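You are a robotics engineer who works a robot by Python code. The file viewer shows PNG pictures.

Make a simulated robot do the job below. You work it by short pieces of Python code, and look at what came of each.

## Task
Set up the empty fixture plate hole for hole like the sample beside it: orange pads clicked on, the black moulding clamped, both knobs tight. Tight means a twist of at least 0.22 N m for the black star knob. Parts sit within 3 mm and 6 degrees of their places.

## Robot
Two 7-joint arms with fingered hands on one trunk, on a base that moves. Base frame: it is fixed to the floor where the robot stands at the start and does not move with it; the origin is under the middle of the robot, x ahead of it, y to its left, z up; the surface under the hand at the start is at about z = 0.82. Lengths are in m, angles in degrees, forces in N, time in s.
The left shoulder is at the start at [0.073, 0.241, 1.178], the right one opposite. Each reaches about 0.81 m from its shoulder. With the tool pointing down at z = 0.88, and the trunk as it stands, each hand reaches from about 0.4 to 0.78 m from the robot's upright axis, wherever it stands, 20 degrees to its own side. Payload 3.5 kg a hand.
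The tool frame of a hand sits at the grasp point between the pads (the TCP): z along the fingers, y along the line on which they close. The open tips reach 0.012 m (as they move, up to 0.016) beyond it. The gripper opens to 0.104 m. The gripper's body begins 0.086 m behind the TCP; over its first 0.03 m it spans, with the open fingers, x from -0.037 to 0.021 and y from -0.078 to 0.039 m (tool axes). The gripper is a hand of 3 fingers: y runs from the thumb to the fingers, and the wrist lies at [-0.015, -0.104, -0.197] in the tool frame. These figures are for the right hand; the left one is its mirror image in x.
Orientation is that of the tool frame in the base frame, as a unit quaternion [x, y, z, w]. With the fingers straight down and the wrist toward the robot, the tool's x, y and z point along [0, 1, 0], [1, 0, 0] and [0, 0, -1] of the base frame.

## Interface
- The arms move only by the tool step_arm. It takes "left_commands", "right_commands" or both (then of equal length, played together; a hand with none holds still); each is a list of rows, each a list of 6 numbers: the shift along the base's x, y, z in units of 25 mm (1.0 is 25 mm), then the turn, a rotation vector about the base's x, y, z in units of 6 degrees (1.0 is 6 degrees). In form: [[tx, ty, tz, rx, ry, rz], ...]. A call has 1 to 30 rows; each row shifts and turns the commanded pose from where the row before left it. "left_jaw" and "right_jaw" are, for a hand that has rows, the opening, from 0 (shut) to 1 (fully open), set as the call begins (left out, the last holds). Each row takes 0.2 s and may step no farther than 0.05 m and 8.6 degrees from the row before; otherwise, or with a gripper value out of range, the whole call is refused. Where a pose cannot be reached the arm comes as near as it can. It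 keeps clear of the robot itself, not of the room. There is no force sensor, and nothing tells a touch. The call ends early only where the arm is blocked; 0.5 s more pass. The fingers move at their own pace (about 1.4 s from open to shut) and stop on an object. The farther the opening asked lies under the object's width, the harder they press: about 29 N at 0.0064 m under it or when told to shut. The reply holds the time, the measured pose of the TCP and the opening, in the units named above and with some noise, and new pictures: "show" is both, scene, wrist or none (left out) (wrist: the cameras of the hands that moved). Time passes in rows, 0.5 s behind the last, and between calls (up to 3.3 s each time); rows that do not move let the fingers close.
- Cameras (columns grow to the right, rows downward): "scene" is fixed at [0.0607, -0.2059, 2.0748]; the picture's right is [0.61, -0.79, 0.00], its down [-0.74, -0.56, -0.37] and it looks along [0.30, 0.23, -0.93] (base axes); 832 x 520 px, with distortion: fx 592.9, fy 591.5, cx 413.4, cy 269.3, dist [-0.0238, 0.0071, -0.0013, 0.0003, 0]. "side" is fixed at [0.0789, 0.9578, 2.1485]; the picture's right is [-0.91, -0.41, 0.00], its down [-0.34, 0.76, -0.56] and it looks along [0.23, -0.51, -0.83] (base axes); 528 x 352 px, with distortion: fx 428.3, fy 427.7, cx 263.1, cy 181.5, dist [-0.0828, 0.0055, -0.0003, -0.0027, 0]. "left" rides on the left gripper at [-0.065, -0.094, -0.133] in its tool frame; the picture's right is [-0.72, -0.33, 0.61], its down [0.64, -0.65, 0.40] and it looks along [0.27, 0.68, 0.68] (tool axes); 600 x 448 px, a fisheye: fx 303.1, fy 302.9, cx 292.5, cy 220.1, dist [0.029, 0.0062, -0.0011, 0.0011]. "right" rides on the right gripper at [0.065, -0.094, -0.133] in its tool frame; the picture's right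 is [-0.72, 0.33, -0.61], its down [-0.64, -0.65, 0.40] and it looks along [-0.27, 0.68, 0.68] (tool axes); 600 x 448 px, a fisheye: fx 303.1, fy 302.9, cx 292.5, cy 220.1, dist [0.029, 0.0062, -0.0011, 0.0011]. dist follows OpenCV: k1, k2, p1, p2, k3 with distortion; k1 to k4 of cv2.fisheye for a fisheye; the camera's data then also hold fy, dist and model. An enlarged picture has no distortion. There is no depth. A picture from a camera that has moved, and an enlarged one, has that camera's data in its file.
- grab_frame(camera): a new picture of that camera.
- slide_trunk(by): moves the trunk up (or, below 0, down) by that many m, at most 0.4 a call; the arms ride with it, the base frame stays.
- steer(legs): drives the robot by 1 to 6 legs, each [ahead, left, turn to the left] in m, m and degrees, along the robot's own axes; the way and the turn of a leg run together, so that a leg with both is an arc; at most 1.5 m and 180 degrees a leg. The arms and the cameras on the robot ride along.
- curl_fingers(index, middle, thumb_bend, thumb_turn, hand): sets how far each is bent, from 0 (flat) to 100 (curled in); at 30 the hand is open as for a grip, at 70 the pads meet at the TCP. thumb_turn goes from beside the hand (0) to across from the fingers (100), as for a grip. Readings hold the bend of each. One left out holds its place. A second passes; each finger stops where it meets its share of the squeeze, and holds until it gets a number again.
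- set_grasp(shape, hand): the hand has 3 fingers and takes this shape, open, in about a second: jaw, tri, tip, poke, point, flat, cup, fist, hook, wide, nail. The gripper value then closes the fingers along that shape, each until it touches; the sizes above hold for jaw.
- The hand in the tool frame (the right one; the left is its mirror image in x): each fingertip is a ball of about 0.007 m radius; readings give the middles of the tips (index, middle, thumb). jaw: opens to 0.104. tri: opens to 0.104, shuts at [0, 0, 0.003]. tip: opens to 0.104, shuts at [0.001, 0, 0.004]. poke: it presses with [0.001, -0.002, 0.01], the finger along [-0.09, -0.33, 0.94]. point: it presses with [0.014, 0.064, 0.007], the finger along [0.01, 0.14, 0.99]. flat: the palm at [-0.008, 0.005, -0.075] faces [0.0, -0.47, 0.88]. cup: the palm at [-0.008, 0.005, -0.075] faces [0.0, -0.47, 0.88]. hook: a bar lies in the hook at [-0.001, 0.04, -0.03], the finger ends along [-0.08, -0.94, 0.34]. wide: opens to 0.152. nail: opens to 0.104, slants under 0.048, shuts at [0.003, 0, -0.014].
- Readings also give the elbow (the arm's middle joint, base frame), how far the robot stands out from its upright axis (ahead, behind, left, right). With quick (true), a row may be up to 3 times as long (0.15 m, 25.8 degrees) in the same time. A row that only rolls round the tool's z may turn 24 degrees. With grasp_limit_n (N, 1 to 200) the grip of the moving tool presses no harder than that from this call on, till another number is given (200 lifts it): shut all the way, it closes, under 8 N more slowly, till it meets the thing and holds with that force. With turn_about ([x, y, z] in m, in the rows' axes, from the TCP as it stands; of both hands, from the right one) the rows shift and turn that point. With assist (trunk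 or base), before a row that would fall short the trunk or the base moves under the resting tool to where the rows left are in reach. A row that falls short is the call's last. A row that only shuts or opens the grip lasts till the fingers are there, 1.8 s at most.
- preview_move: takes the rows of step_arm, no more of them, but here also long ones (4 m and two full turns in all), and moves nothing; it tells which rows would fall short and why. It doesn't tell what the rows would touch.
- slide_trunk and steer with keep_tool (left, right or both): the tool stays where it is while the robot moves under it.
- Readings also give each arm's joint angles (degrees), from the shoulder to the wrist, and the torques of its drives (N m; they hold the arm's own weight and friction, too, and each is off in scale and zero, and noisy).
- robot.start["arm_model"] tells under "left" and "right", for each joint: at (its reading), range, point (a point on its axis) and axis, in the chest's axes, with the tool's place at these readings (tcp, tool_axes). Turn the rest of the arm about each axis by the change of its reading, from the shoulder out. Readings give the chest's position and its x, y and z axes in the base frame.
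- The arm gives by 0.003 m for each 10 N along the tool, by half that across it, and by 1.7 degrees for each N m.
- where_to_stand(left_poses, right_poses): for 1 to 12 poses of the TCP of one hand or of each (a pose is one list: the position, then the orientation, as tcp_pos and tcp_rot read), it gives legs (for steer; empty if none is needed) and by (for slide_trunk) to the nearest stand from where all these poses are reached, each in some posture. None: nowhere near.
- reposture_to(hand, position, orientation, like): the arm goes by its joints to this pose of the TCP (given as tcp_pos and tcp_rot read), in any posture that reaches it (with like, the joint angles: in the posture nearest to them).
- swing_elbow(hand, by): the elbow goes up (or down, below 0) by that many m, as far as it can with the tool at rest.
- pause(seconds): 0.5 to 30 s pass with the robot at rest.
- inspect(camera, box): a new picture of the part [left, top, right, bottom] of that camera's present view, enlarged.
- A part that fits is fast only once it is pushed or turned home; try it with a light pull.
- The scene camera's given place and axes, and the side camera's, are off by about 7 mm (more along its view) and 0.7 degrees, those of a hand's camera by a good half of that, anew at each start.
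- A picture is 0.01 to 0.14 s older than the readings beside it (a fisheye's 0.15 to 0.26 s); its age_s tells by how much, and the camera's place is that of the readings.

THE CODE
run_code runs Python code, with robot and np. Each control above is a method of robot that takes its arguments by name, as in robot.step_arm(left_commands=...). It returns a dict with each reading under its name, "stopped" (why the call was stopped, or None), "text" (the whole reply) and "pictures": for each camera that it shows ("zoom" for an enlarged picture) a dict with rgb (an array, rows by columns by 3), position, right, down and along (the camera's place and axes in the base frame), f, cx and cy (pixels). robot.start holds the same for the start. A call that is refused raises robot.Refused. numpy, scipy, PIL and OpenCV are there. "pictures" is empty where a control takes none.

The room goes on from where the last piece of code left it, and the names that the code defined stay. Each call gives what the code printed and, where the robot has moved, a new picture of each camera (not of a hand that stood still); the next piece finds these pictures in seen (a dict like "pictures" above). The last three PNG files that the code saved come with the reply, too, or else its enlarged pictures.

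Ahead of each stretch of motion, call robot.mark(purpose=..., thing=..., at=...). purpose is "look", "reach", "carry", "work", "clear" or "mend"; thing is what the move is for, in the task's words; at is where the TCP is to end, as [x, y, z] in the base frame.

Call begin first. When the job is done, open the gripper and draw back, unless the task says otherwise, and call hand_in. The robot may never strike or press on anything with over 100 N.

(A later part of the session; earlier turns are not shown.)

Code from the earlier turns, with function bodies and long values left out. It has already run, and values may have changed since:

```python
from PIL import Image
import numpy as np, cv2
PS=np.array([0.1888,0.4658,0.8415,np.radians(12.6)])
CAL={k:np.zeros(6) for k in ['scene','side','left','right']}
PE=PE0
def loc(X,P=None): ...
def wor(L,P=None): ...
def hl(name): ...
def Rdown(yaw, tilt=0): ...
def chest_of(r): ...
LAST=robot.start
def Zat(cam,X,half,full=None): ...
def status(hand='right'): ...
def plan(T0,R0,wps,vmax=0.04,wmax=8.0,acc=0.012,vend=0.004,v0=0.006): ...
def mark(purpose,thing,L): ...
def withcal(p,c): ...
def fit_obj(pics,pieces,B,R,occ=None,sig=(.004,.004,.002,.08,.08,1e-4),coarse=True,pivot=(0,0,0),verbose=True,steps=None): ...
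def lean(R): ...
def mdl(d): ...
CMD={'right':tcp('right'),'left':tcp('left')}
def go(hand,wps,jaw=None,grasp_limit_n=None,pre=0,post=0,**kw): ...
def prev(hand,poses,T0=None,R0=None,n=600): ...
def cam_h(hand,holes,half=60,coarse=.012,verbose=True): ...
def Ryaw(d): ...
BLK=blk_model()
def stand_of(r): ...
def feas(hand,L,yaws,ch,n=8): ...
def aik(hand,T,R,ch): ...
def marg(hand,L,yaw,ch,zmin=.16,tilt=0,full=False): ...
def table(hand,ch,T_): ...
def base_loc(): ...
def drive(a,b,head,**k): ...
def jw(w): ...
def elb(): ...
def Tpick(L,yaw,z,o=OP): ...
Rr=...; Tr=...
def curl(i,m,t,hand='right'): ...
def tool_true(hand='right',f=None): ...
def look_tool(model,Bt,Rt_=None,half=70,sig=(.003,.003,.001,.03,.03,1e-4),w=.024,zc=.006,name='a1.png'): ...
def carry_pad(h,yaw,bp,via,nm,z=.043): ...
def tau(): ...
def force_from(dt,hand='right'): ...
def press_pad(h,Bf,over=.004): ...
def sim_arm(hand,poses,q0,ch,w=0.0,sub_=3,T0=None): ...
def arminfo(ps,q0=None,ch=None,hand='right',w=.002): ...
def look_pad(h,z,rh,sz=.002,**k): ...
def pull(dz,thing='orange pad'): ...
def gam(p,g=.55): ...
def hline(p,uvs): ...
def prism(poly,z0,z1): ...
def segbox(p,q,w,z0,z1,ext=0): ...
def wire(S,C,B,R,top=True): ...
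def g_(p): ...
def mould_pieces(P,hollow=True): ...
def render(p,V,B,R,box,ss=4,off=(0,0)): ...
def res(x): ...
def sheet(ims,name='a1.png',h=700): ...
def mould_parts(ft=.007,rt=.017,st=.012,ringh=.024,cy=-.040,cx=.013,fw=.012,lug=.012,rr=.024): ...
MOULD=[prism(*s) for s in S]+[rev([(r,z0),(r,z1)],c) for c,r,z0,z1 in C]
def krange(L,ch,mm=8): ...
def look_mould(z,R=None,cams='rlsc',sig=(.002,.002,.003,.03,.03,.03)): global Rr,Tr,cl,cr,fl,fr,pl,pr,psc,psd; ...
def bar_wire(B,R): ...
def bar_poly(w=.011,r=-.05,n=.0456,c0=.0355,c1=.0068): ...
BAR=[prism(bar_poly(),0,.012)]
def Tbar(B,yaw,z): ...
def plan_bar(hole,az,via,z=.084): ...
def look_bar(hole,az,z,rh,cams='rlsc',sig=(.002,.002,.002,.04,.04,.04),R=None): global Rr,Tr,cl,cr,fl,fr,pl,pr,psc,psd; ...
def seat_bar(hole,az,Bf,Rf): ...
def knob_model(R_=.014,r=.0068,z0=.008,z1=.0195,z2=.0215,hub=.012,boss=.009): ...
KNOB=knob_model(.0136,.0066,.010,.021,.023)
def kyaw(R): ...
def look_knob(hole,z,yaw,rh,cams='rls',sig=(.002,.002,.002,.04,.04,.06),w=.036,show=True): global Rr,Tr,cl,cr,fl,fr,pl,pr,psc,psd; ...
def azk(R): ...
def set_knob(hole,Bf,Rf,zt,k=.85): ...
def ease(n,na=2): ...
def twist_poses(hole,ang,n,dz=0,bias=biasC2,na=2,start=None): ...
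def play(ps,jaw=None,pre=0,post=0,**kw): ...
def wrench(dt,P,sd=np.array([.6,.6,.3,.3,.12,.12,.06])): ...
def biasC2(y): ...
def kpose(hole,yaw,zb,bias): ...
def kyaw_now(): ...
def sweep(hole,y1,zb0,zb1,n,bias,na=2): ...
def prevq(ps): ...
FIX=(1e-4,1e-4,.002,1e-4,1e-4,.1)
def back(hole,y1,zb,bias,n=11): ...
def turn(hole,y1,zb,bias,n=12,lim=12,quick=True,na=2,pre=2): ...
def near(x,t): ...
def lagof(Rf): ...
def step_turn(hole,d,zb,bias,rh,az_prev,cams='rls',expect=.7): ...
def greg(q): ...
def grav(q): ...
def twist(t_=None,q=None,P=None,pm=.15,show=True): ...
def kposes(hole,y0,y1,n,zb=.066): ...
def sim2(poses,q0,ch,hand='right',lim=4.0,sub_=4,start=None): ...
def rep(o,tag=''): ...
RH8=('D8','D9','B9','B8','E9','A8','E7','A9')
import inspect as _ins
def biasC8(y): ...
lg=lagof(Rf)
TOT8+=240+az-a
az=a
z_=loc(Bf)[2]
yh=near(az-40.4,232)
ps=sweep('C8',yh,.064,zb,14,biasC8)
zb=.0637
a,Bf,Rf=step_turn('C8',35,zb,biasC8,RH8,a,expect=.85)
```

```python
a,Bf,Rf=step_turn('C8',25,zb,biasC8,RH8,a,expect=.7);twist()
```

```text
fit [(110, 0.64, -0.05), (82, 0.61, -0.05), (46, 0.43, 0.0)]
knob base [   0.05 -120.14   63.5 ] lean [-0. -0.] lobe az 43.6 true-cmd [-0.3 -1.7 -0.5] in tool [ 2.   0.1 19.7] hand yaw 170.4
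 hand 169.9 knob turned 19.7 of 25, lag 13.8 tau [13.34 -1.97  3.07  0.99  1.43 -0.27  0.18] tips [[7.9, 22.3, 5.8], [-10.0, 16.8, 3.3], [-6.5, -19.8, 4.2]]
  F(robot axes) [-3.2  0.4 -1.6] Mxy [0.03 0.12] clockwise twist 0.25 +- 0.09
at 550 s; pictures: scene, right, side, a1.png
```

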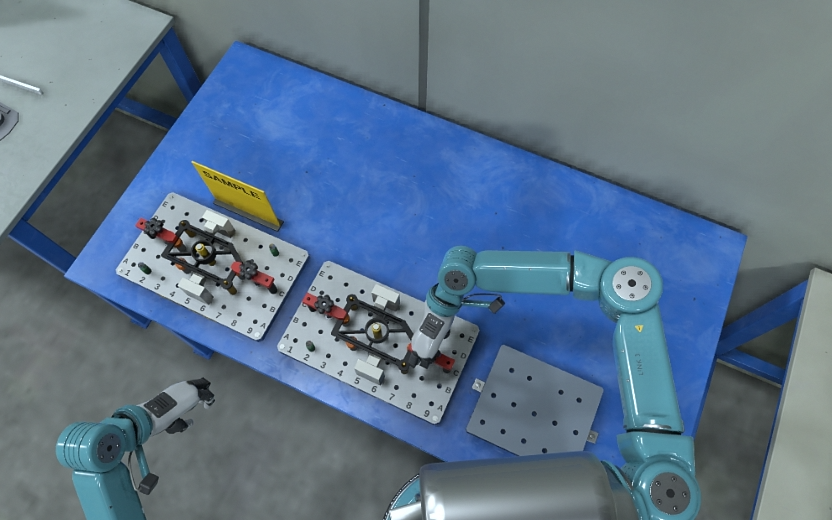

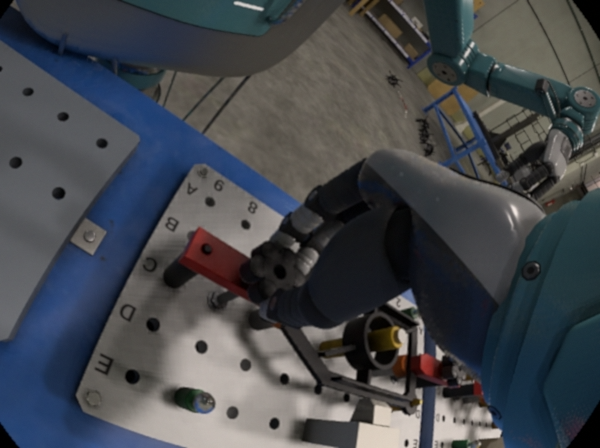

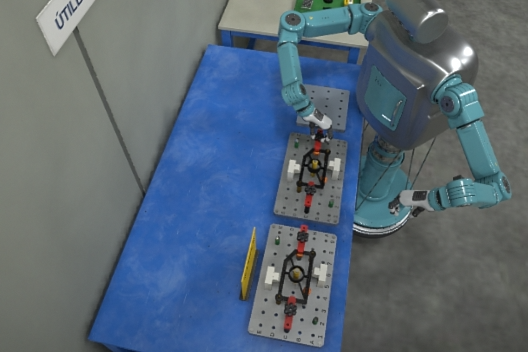

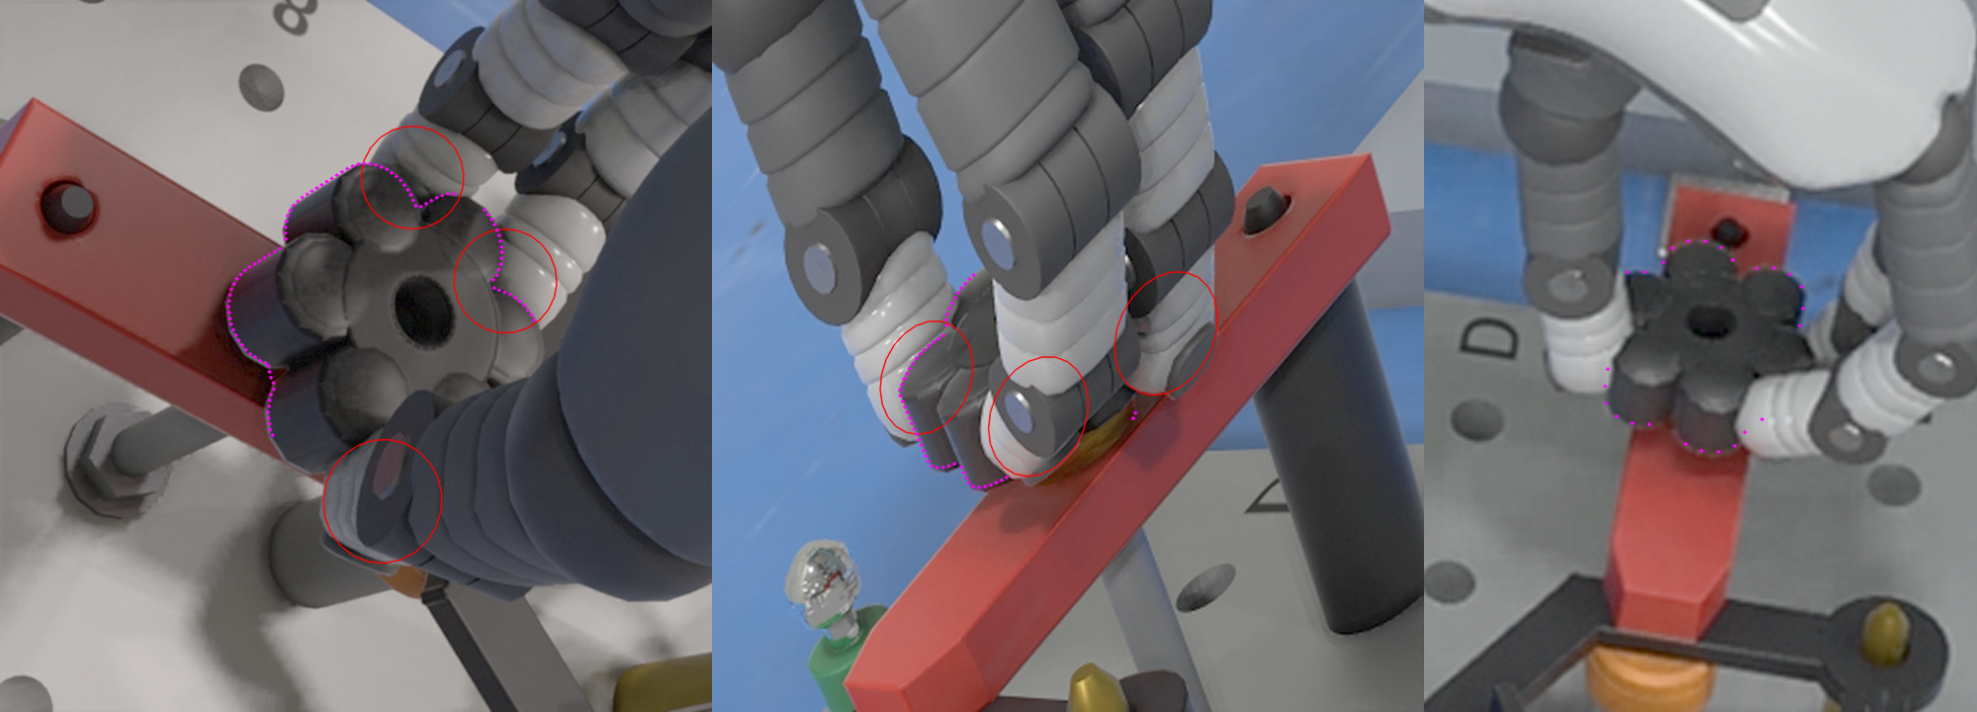

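```python
a,Bf,Rf=step_turn('C8',20,zb,biasC8,RH8,a,expect=.65);twist()
ts=[]
for k in range(6):
    r=robot.grab_frame(camera='side');ts.append(r.get('right_joint torques'))
print(ts)
```

```text
fit [(114, 0.74, -0.08), (12, 0.25, 0.29), (40, 0.53, -0.04)]
knob base [  -0.11 -119.96   63.24] lean [-0. -0.] lobe az 26.7 true-cmd [-1.6 -1.7 -1. ] in tool [ 1.1 -0.5 19.4] hand yaw 150.2
 hand 149.9 knob turned 17.0 of 20, lag 17.0 tau [12.82 -1.    4.43  0.15  1.25  0.23  0.29] tips [[7.9, 22.3, 5.8], [-12.3, 19.7, 5.7], [-5.2, -16.2, 2.5]]
  F(robot axes) [-1.4  0.3  0.9] Mxy [0.06 0.16] clockwise twist 0.38 +- 0.09
[None, None, None, None, None, None]
at 552 s; pictures: scene, right, side, a1.png
```

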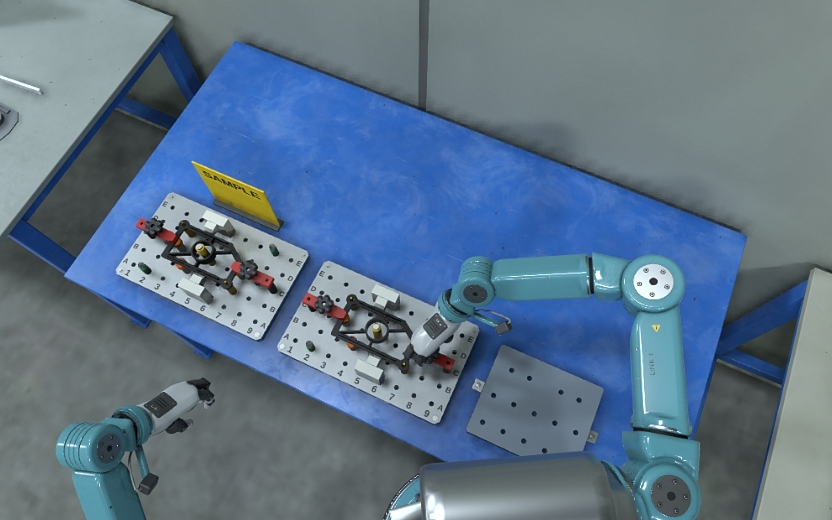

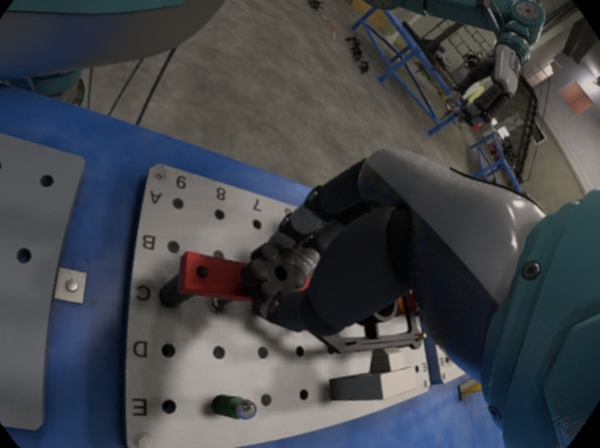

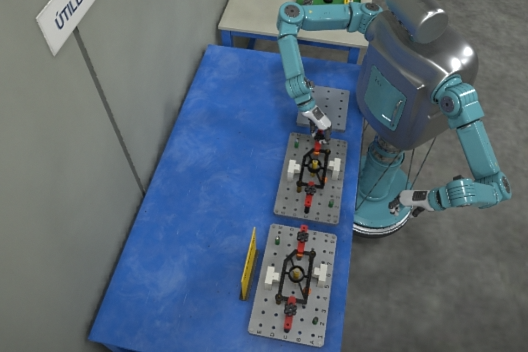

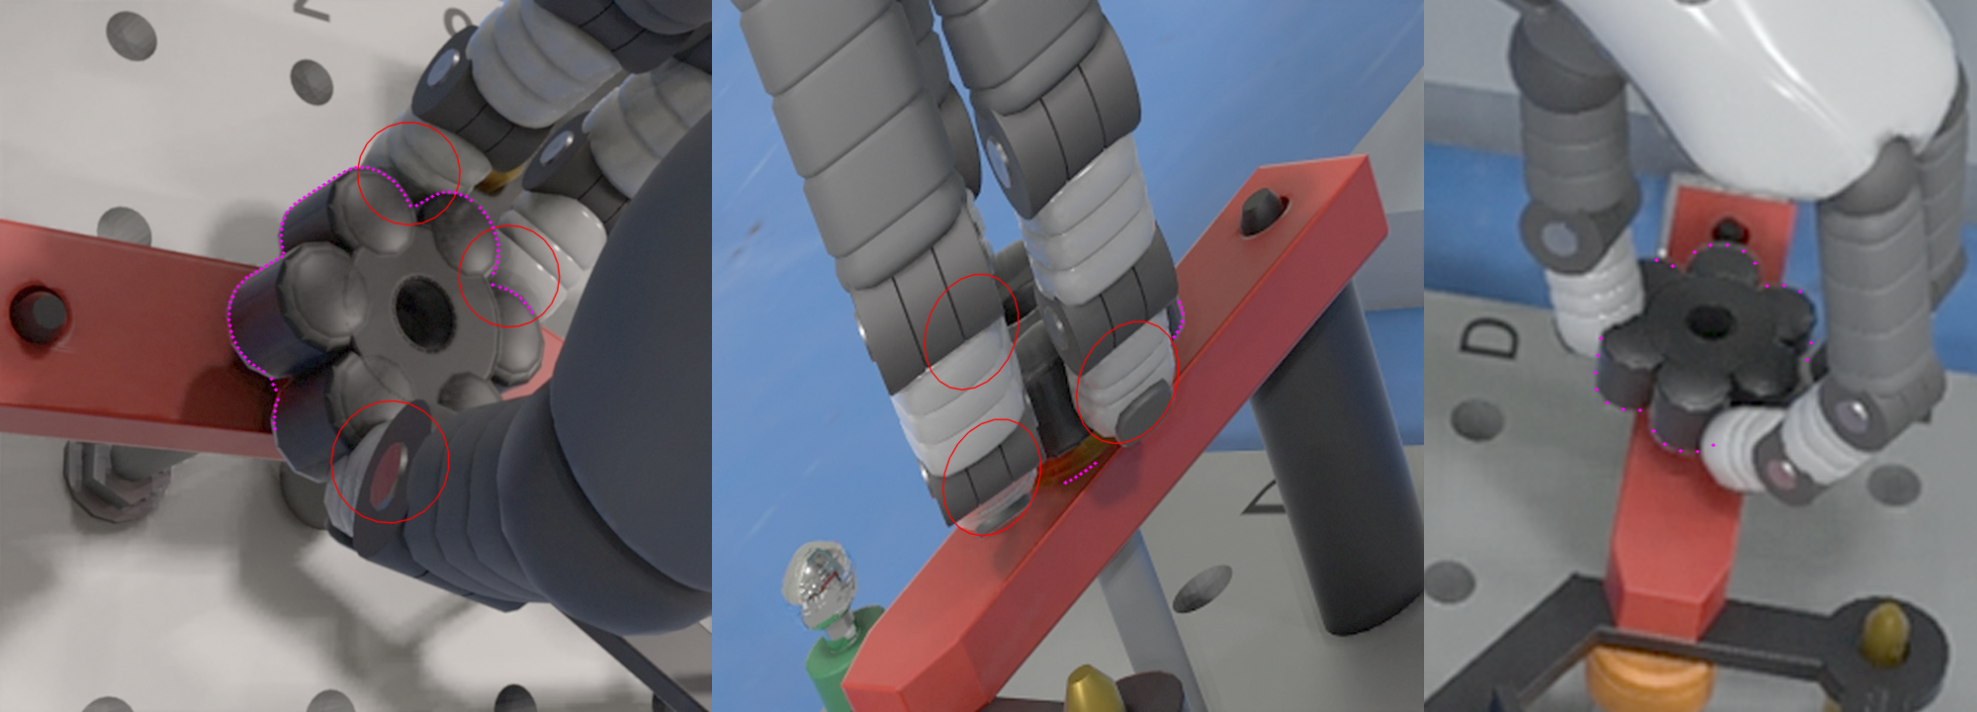

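```python
a,Bf,Rf=step_turn('C8',14,zb,biasC8,RH8,a,cams='rs',expect=.7);twist();status()
```

```text
fit [(118, 0.74, -0.04), (28, 0.52, -0.01)]
knob base [   0.01 -120.07   63.56] lean [ 0. -0.] lobe az 12.5 true-cmd [-0.3 -0.8 -0.2] in tool [ 2.5  0.2 19.9] hand yaw 136.8
 hand 135.9 knob turned 14.1 of 14, lag 16.2 tau [11.58 -2.39  3.57  1.62  1.53  0.27  0.66] tips [[7.7, 23.8, 6.5], [-11.6, 18.1, 2.2], [-3.5, -17.5, 5.5]]
  F(robot axes) [-5.   2.3 -1.4] Mxy [-0.03  0.04] clockwise twist 0.73 +- 0.10
right loc [   3.2 -118.    84.5] yaw 136.6 lean [0.19 0.18] w 0.0265 bend [56.0, 62.0, 68.0, 100.0] 
   q [110.5, 27.3, -115.0, 105.9, 117.1, -35.4, -35.4] tau [11.58, -2.39, 3.57, 1.62, 1.53, 0.27, 0.66] 
   tips [[7.7, 23.8, 6.5], [-11.6, 18.1, 2.2], [-3.5, -17.5, 5.5]] t 553.3
at 553 s; pictures: scene, right, side, a1.png
```

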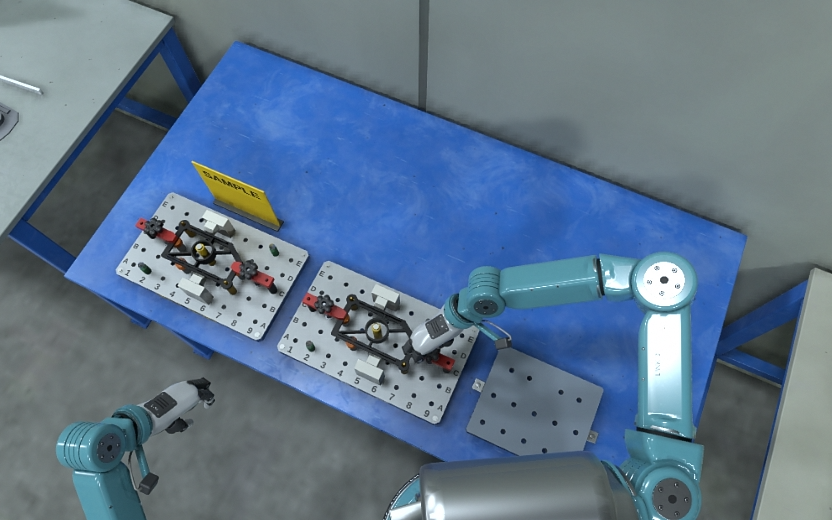

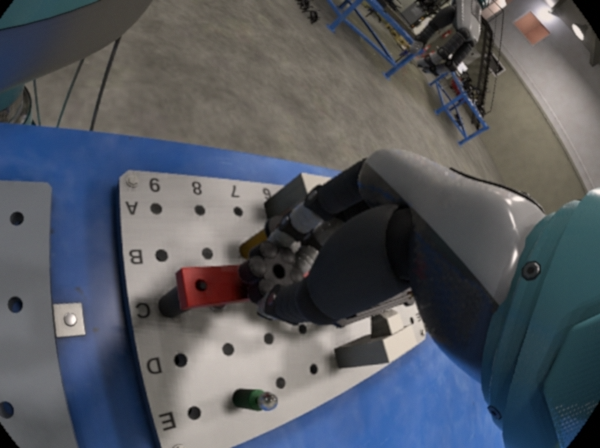

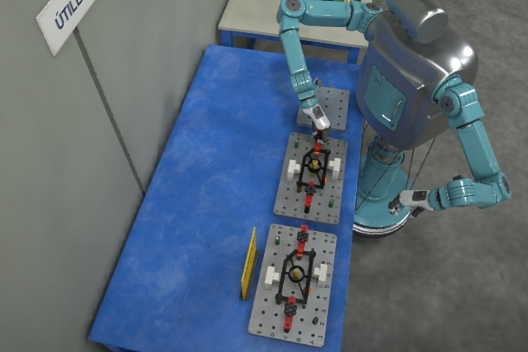

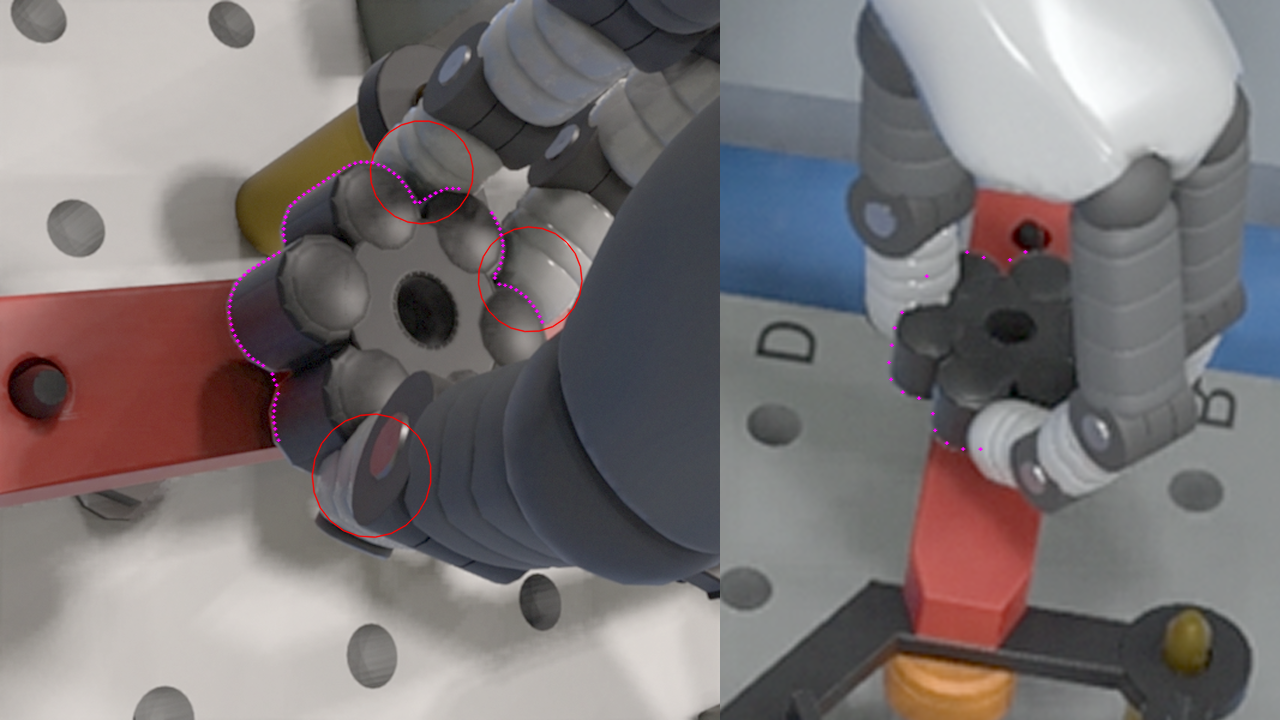

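```python
T0,R0=CMD['right'];L0=loc(T0)
way=[(T0+[0,0,.075],R0,.04),(wor([.0,-.27,.23]),Rdown(125),0)]
ps=plan(T0,R0,way) if 'T0' in _ins.signature(plan).parameters else None
```

```text
(T0, R0, wps, vmax=0.04, wmax=8.0, acc=0.012, vend=0.004, v0=0.006)
at 553 s; pictures: none, as the robot has not moved
```

```python
way=[(T0+[0,0,.085],R0,.04),(wor([.0,-.27,.23]),Rdown(128),0)]
ps=plan(T0,R0,way);print(len(ps),[(loc(p[0])*1000).round(0).tolist() for p in ps]);ok=prev('right',ps);o=sim2(ps,LAST['right_joint angles'],chest_of(LAST));rep(o);print([(x[1]*1000).round(0).tolist() for x in o[::3]])
assert ok and min(x[1][2] for x in o)>.2
mark('clear','black star knob',[.0,-.27,.23]);go('right',way,jaw=jw(.056),pre=4);status()
```

```text
9 [[2.0, -118.0, 95.0], [2.0, -118.0, 117.0], [2.0, -121.0, 149.0], [2.0, -144.0, 178.0], [1.0, -179.0, 193.0], [1.0, -214.0, 208.0], [0.0, -243.0, 219.0], [0.0, -261.0, 227.0], [0.0, -270.0, 230.0]]
every row is in reach
 elbow z [387, 413, 440, 443, 438] min margin 8 qend [ 137.   59. -111.  136.  125.  -50.  -20.]
[[174.0, -428.0, 387.0], [172.0, -468.0, 431.0], [165.0, -579.0, 444.0]]
right loc [  -1.3 -270.7  231.4] yaw 127.9 lean [ 0.14 -0.09] w 0.0568 bend [48.0, 48.0, 49.0, 100.0] 
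   q [137.8, 59.0, -112.1, 136.2, 124.3, -49.7, -20.4] tau [7.65, -4.89, 2.78, -1.43, 0.49, 0.28, -0.24] 
   tips [[6.5, 35.4, 4.0], [-10.8, 35.1, 4.1], [-0.2, -36.3, 2.6]] t 557.7
at 558 s; pictures: scene, right, side
```

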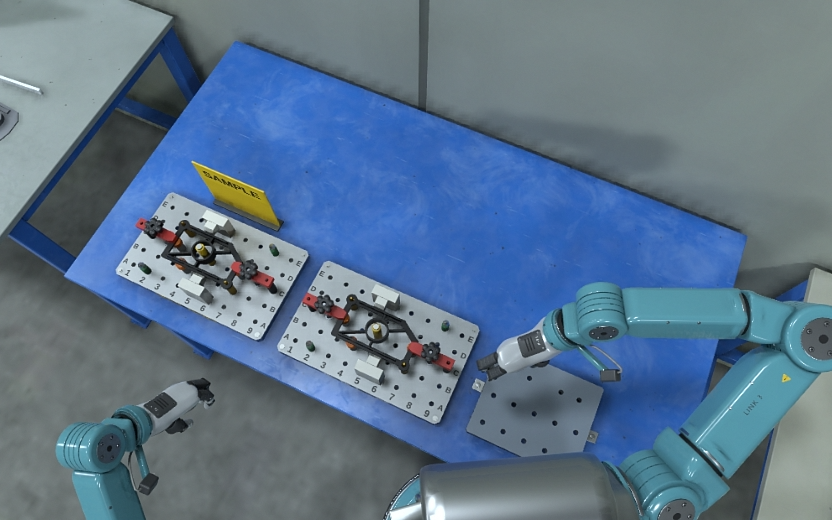

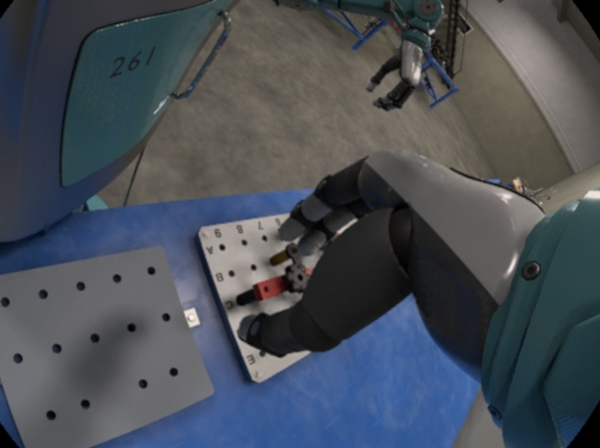

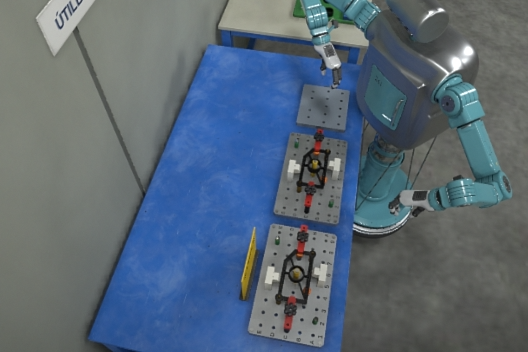

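```python
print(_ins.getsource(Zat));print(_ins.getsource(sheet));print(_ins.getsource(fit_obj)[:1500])
def zz(cam,box): return robot.inspect(camera=cam,box=box)['pictures']['zoom']
p1=zz('scene',[105,180,320,350]);p2=zz('scene',[272,255,487,425])
sheet([p1['rgb'],p2['rgb']],'a1.png',h=760)
p3=zz('side',[240,218,345,350]);p4=zz('side',[265,122,355,228])
sheet([p3['rgb'],p4['rgb']],'a2.png',h=1000)
```

```text
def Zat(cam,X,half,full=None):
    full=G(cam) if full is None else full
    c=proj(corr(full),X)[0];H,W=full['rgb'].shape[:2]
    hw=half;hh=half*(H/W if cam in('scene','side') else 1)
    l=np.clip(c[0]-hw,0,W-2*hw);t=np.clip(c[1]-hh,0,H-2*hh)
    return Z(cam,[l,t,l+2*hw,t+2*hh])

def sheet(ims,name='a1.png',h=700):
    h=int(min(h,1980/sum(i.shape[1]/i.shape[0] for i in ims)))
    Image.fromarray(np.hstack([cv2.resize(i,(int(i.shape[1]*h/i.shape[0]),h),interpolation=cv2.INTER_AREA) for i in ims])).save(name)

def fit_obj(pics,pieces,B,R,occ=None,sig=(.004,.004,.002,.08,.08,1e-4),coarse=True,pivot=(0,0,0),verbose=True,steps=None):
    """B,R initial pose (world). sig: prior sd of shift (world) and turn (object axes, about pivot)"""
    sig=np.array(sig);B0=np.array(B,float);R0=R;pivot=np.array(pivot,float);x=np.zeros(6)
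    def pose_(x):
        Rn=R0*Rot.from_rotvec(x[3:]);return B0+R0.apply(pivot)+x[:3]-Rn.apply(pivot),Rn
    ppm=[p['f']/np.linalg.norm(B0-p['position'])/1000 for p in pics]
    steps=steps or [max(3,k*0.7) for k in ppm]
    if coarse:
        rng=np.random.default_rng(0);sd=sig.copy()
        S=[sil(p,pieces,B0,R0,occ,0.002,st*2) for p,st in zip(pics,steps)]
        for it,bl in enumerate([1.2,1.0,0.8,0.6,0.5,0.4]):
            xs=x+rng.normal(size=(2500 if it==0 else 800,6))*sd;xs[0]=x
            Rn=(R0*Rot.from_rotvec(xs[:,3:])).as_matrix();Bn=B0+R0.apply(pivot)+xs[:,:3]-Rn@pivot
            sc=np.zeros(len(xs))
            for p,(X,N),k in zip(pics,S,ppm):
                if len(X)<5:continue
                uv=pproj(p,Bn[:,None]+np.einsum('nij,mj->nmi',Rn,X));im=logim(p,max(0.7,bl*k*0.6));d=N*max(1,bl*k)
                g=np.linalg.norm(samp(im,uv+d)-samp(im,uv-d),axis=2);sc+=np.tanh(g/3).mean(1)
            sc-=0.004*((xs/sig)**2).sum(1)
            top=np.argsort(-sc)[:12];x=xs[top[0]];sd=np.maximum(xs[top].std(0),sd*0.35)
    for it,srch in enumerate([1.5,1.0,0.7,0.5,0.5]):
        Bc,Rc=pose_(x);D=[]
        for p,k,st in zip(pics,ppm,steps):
at 558 s; pictures: a1.png, a2.png
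```

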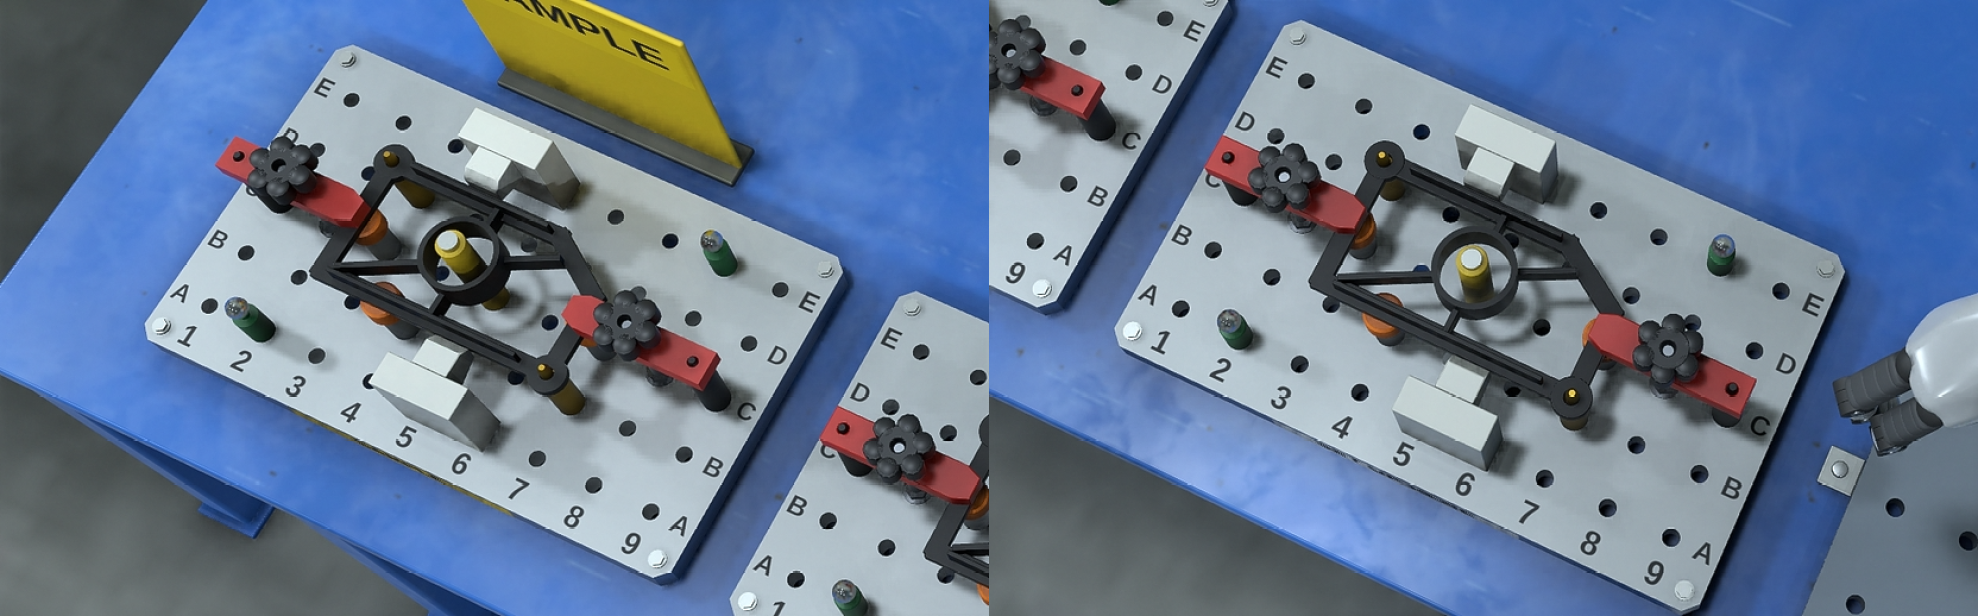

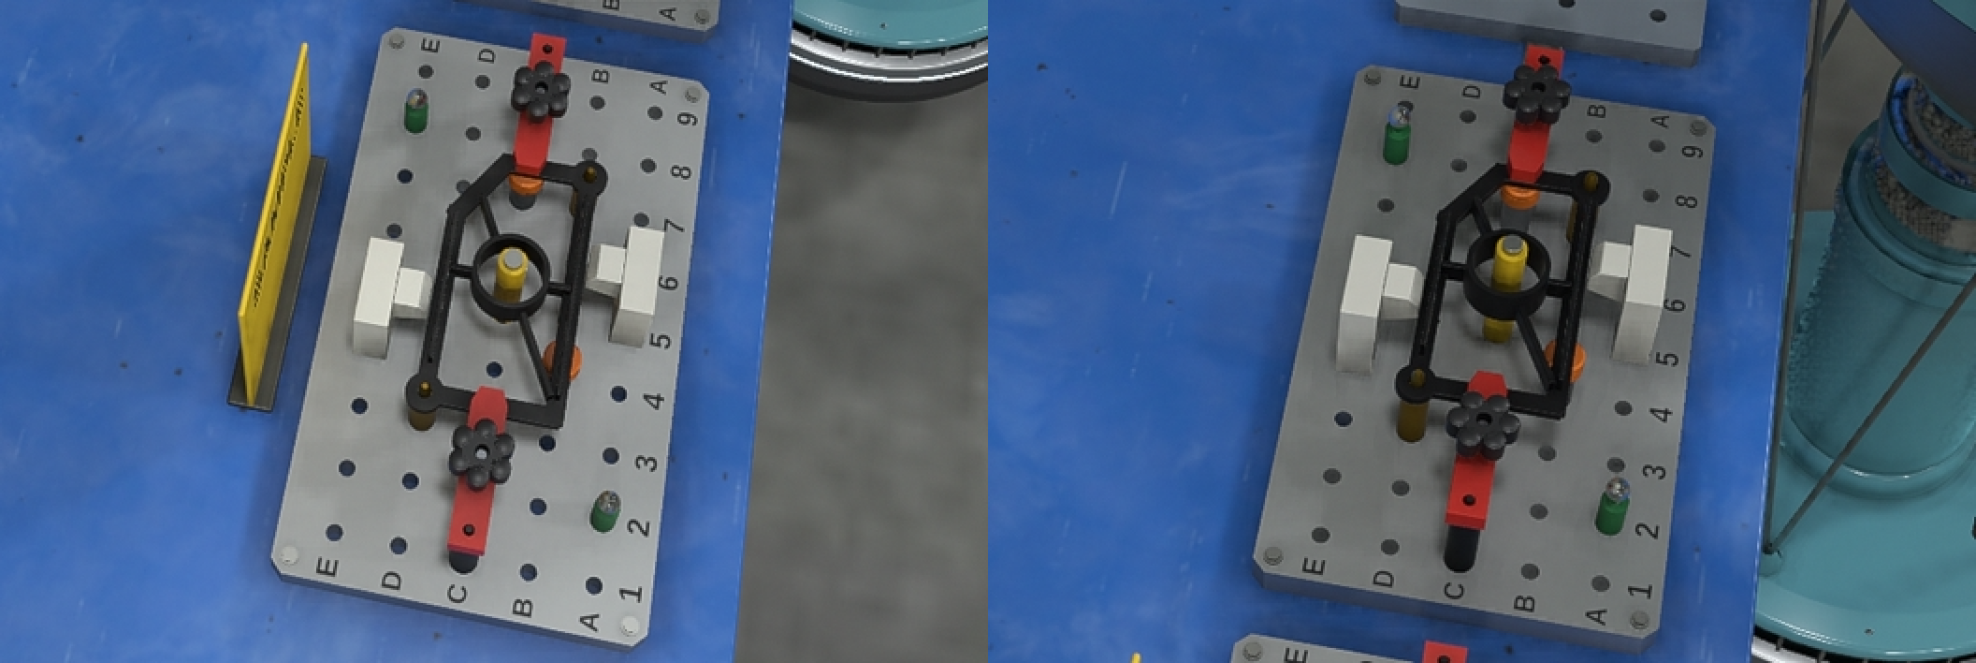

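```python
for n in ['MOULD','BAR','KNOB','PAD','BLK']:
    P=globals()[n]
    try:
        A=np.vstack([np.asarray(p) for p in P]);print(n,len(P),(A.min(0)*1000).round(1),(A.max(0)*1000).round(1))
    except Exception as e: print(n,type(P),type(P[0]),e)
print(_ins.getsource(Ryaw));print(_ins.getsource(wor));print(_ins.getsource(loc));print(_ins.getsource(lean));print(PE,PS)
fl,cl,_,_=cam_h('left',('B3','D4','A8'),half=50,coarse=.016,verbose=False)
ims=[]
for h,z in (('C2',.04),('C5',.04),('C8',.04)):
    ims.append(g_(Zat('left',wor(hl(h)+[0,0,z]),50 if h!='C8' else 36,fl)))
sheet(ims,'a1.png',h=660)
```

```text
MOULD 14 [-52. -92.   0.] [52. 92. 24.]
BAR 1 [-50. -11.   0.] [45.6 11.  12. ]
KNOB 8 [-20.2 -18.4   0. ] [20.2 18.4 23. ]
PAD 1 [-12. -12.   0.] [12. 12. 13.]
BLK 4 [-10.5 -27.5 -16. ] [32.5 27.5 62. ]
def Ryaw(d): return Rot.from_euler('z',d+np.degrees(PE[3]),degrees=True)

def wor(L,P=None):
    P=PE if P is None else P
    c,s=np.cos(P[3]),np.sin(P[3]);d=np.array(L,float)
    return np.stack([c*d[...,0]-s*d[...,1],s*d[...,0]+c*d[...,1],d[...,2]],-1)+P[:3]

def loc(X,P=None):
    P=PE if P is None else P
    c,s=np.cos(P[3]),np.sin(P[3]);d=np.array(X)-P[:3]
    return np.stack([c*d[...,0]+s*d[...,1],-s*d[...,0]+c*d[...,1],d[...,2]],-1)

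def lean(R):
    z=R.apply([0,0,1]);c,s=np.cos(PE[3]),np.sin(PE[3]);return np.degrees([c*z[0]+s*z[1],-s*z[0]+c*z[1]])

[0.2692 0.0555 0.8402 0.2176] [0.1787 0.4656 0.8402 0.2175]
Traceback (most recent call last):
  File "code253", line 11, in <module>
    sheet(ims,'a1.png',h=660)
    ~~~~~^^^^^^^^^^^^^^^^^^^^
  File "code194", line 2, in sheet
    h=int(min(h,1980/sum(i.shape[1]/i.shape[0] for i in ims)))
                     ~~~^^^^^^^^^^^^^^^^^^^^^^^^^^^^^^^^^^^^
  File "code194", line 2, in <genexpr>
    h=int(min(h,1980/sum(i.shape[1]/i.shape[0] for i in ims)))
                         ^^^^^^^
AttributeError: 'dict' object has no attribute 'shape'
at 558 s; pictures: 2794_zoom.png, 2795_zoom.png, 2796_zoom.png
```

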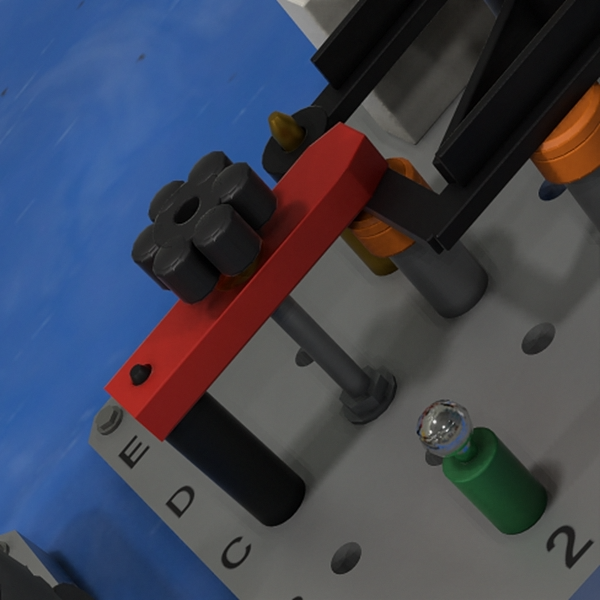

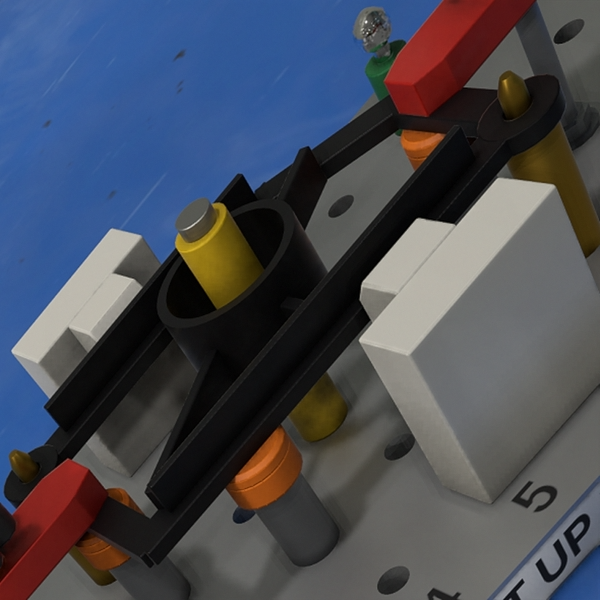

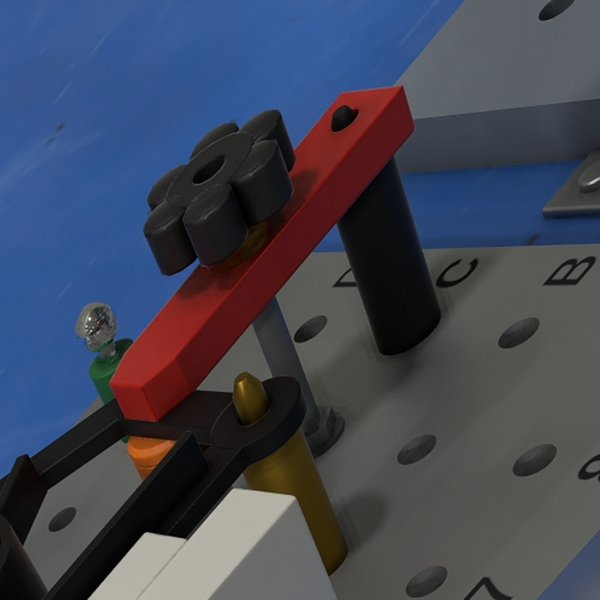

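```python
items=[('moulding',MOULD,hl('C5')+[0,0,.046],0,(.002,.002,.002,.03,.03,.03),75),
('bar C2',BAR,hl('C2')+[0,0,.052],-90,(.002,.002,.002,.03,.03,.05),45),('bar C8',BAR,hl('C8')+[0,0,.052],90,(.002,.002,.002,.03,.03,.05),45),
('block A',BLK,(hl('A5')+hl('A6'))/2,0,(.002,.002,.002,.03,.03,.05),45),('block E',BLK,(hl('E4')+hl('E5'))/2,180,(.002,.002,.002,.03,.03,.05),45)]
for nm,M,L,yw,sg,hf in items:
    for tag,P in (('job',PE),('sample',PS)):
        B=wor(L,P);Cc=B+[0,0,.02 if M is BLK else .005]
        pcs=[withcal(Zat('side',Cc,max(44,hf*.7)),CAL['side']),withcal(Zat('scene',Cc,max(69,hf)),CAL['scene'])]
        Bf,Rf,_=fit_obj(pcs,M,B,Ryaw(yw),None,sig=sg,coarse=False,verbose=False)
        print('%-9s %-6s'%(nm,tag),((loc(Bf,P)-L)*1000).round(1),'lean',lean(Rf).round(1),'yaw %.1f'%((azk(Rf)-yw+180)%360-180))
for h,az_ in (('C2',2.7),('C8',12.5)):
    B=wor(hl(h)+[0,0,.0635]);Cc=B+[0,0,.012]
    pcs=[withcal(Zat('left',Cc,24 if h=='C2' else 17,fl),cl),withcal(Zat('side',Cc,44),CAL['side']),withcal(Zat('scene',Cc,69),CAL['scene'])]
    Bf,Rf,_=fit_obj(pcs,KNOB,B,Ryaw(az_),None,sig=(.001,.001,.002,.02,.02,.1),pivot=(0,0,.015),verbose=False)
    print('knob',h,((loc(Bf)-hl(h))*1000).round(2),lean(Rf).round(1),'az %.1f'%azk(Rf))
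Image.fromarray(seen['scene']['rgb']).save('a1.png');Image.fromarray(robot.start['pictures']['scene']['rgb']).save('a2.png')
```

```text
moulding  job    [ 0.1  0.3 -0.1] lean [-0.   0.1] yaw -0.5
moulding  sample [-0.   0.   0.3] lean [-0.3  0.1] yaw -0.0
bar C2    job    [ 0.6 -0.3  0. ] lean [-0.1 -0.3] yaw -0.2
bar C2    sample [-0.1 -0.1  0.4] lean [-0.1 -0.4] yaw 0.0
bar C8    job    [-0.7  0.1 -0.2] lean [-0.2  1. ] yaw -0.9
bar C8    sample [-0.   0.4  0.2] lean [ 0.2 -0.6] yaw 0.0
block A   job    [-0.2 -0.8 -0.1] lean [0.1 0.3] yaw 0.0
block A   sample [-0.5 -0.1  0. ] lean [0.2 0. ] yaw 0.2
block E   job    [-0.4  0.  -0.3] lean [-0.1 -0.3] yaw -0.1
block E   sample [-0.1 -0.1  0. ] lean [-0.1  0.2] yaw 0.1
knob C2 [ 0.41  0.01 63.42] [-1.9 -0.4] az 2.7
knob C8 [-0.19  0.1  63.64] [0.  0.2] az 11.5
at 558 s; pictures: a1.png, a2.png
```

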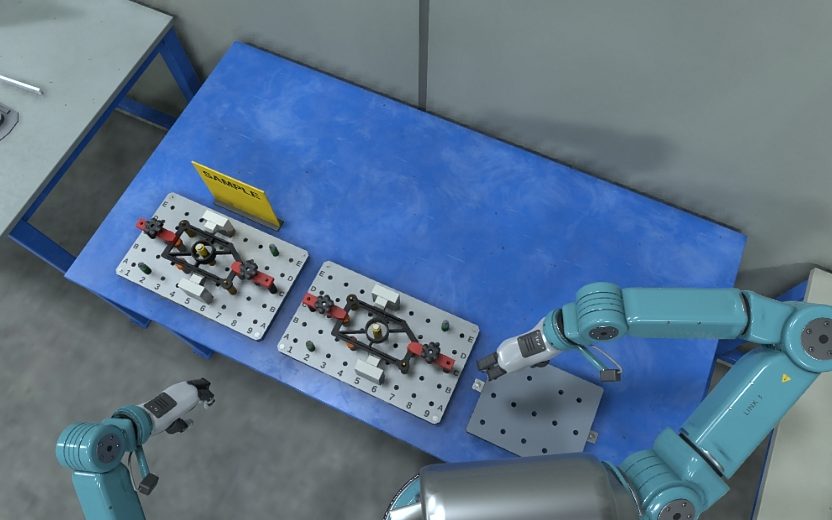

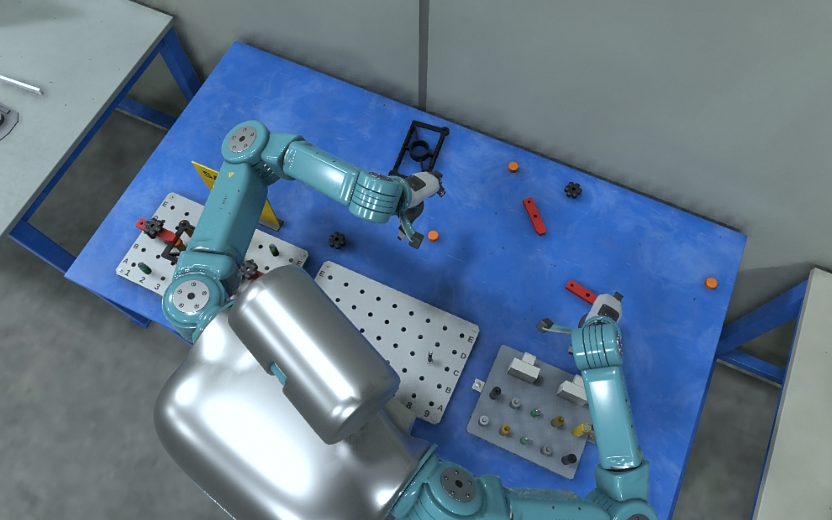

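Request:
hand_in()

```text
Handed in.
```

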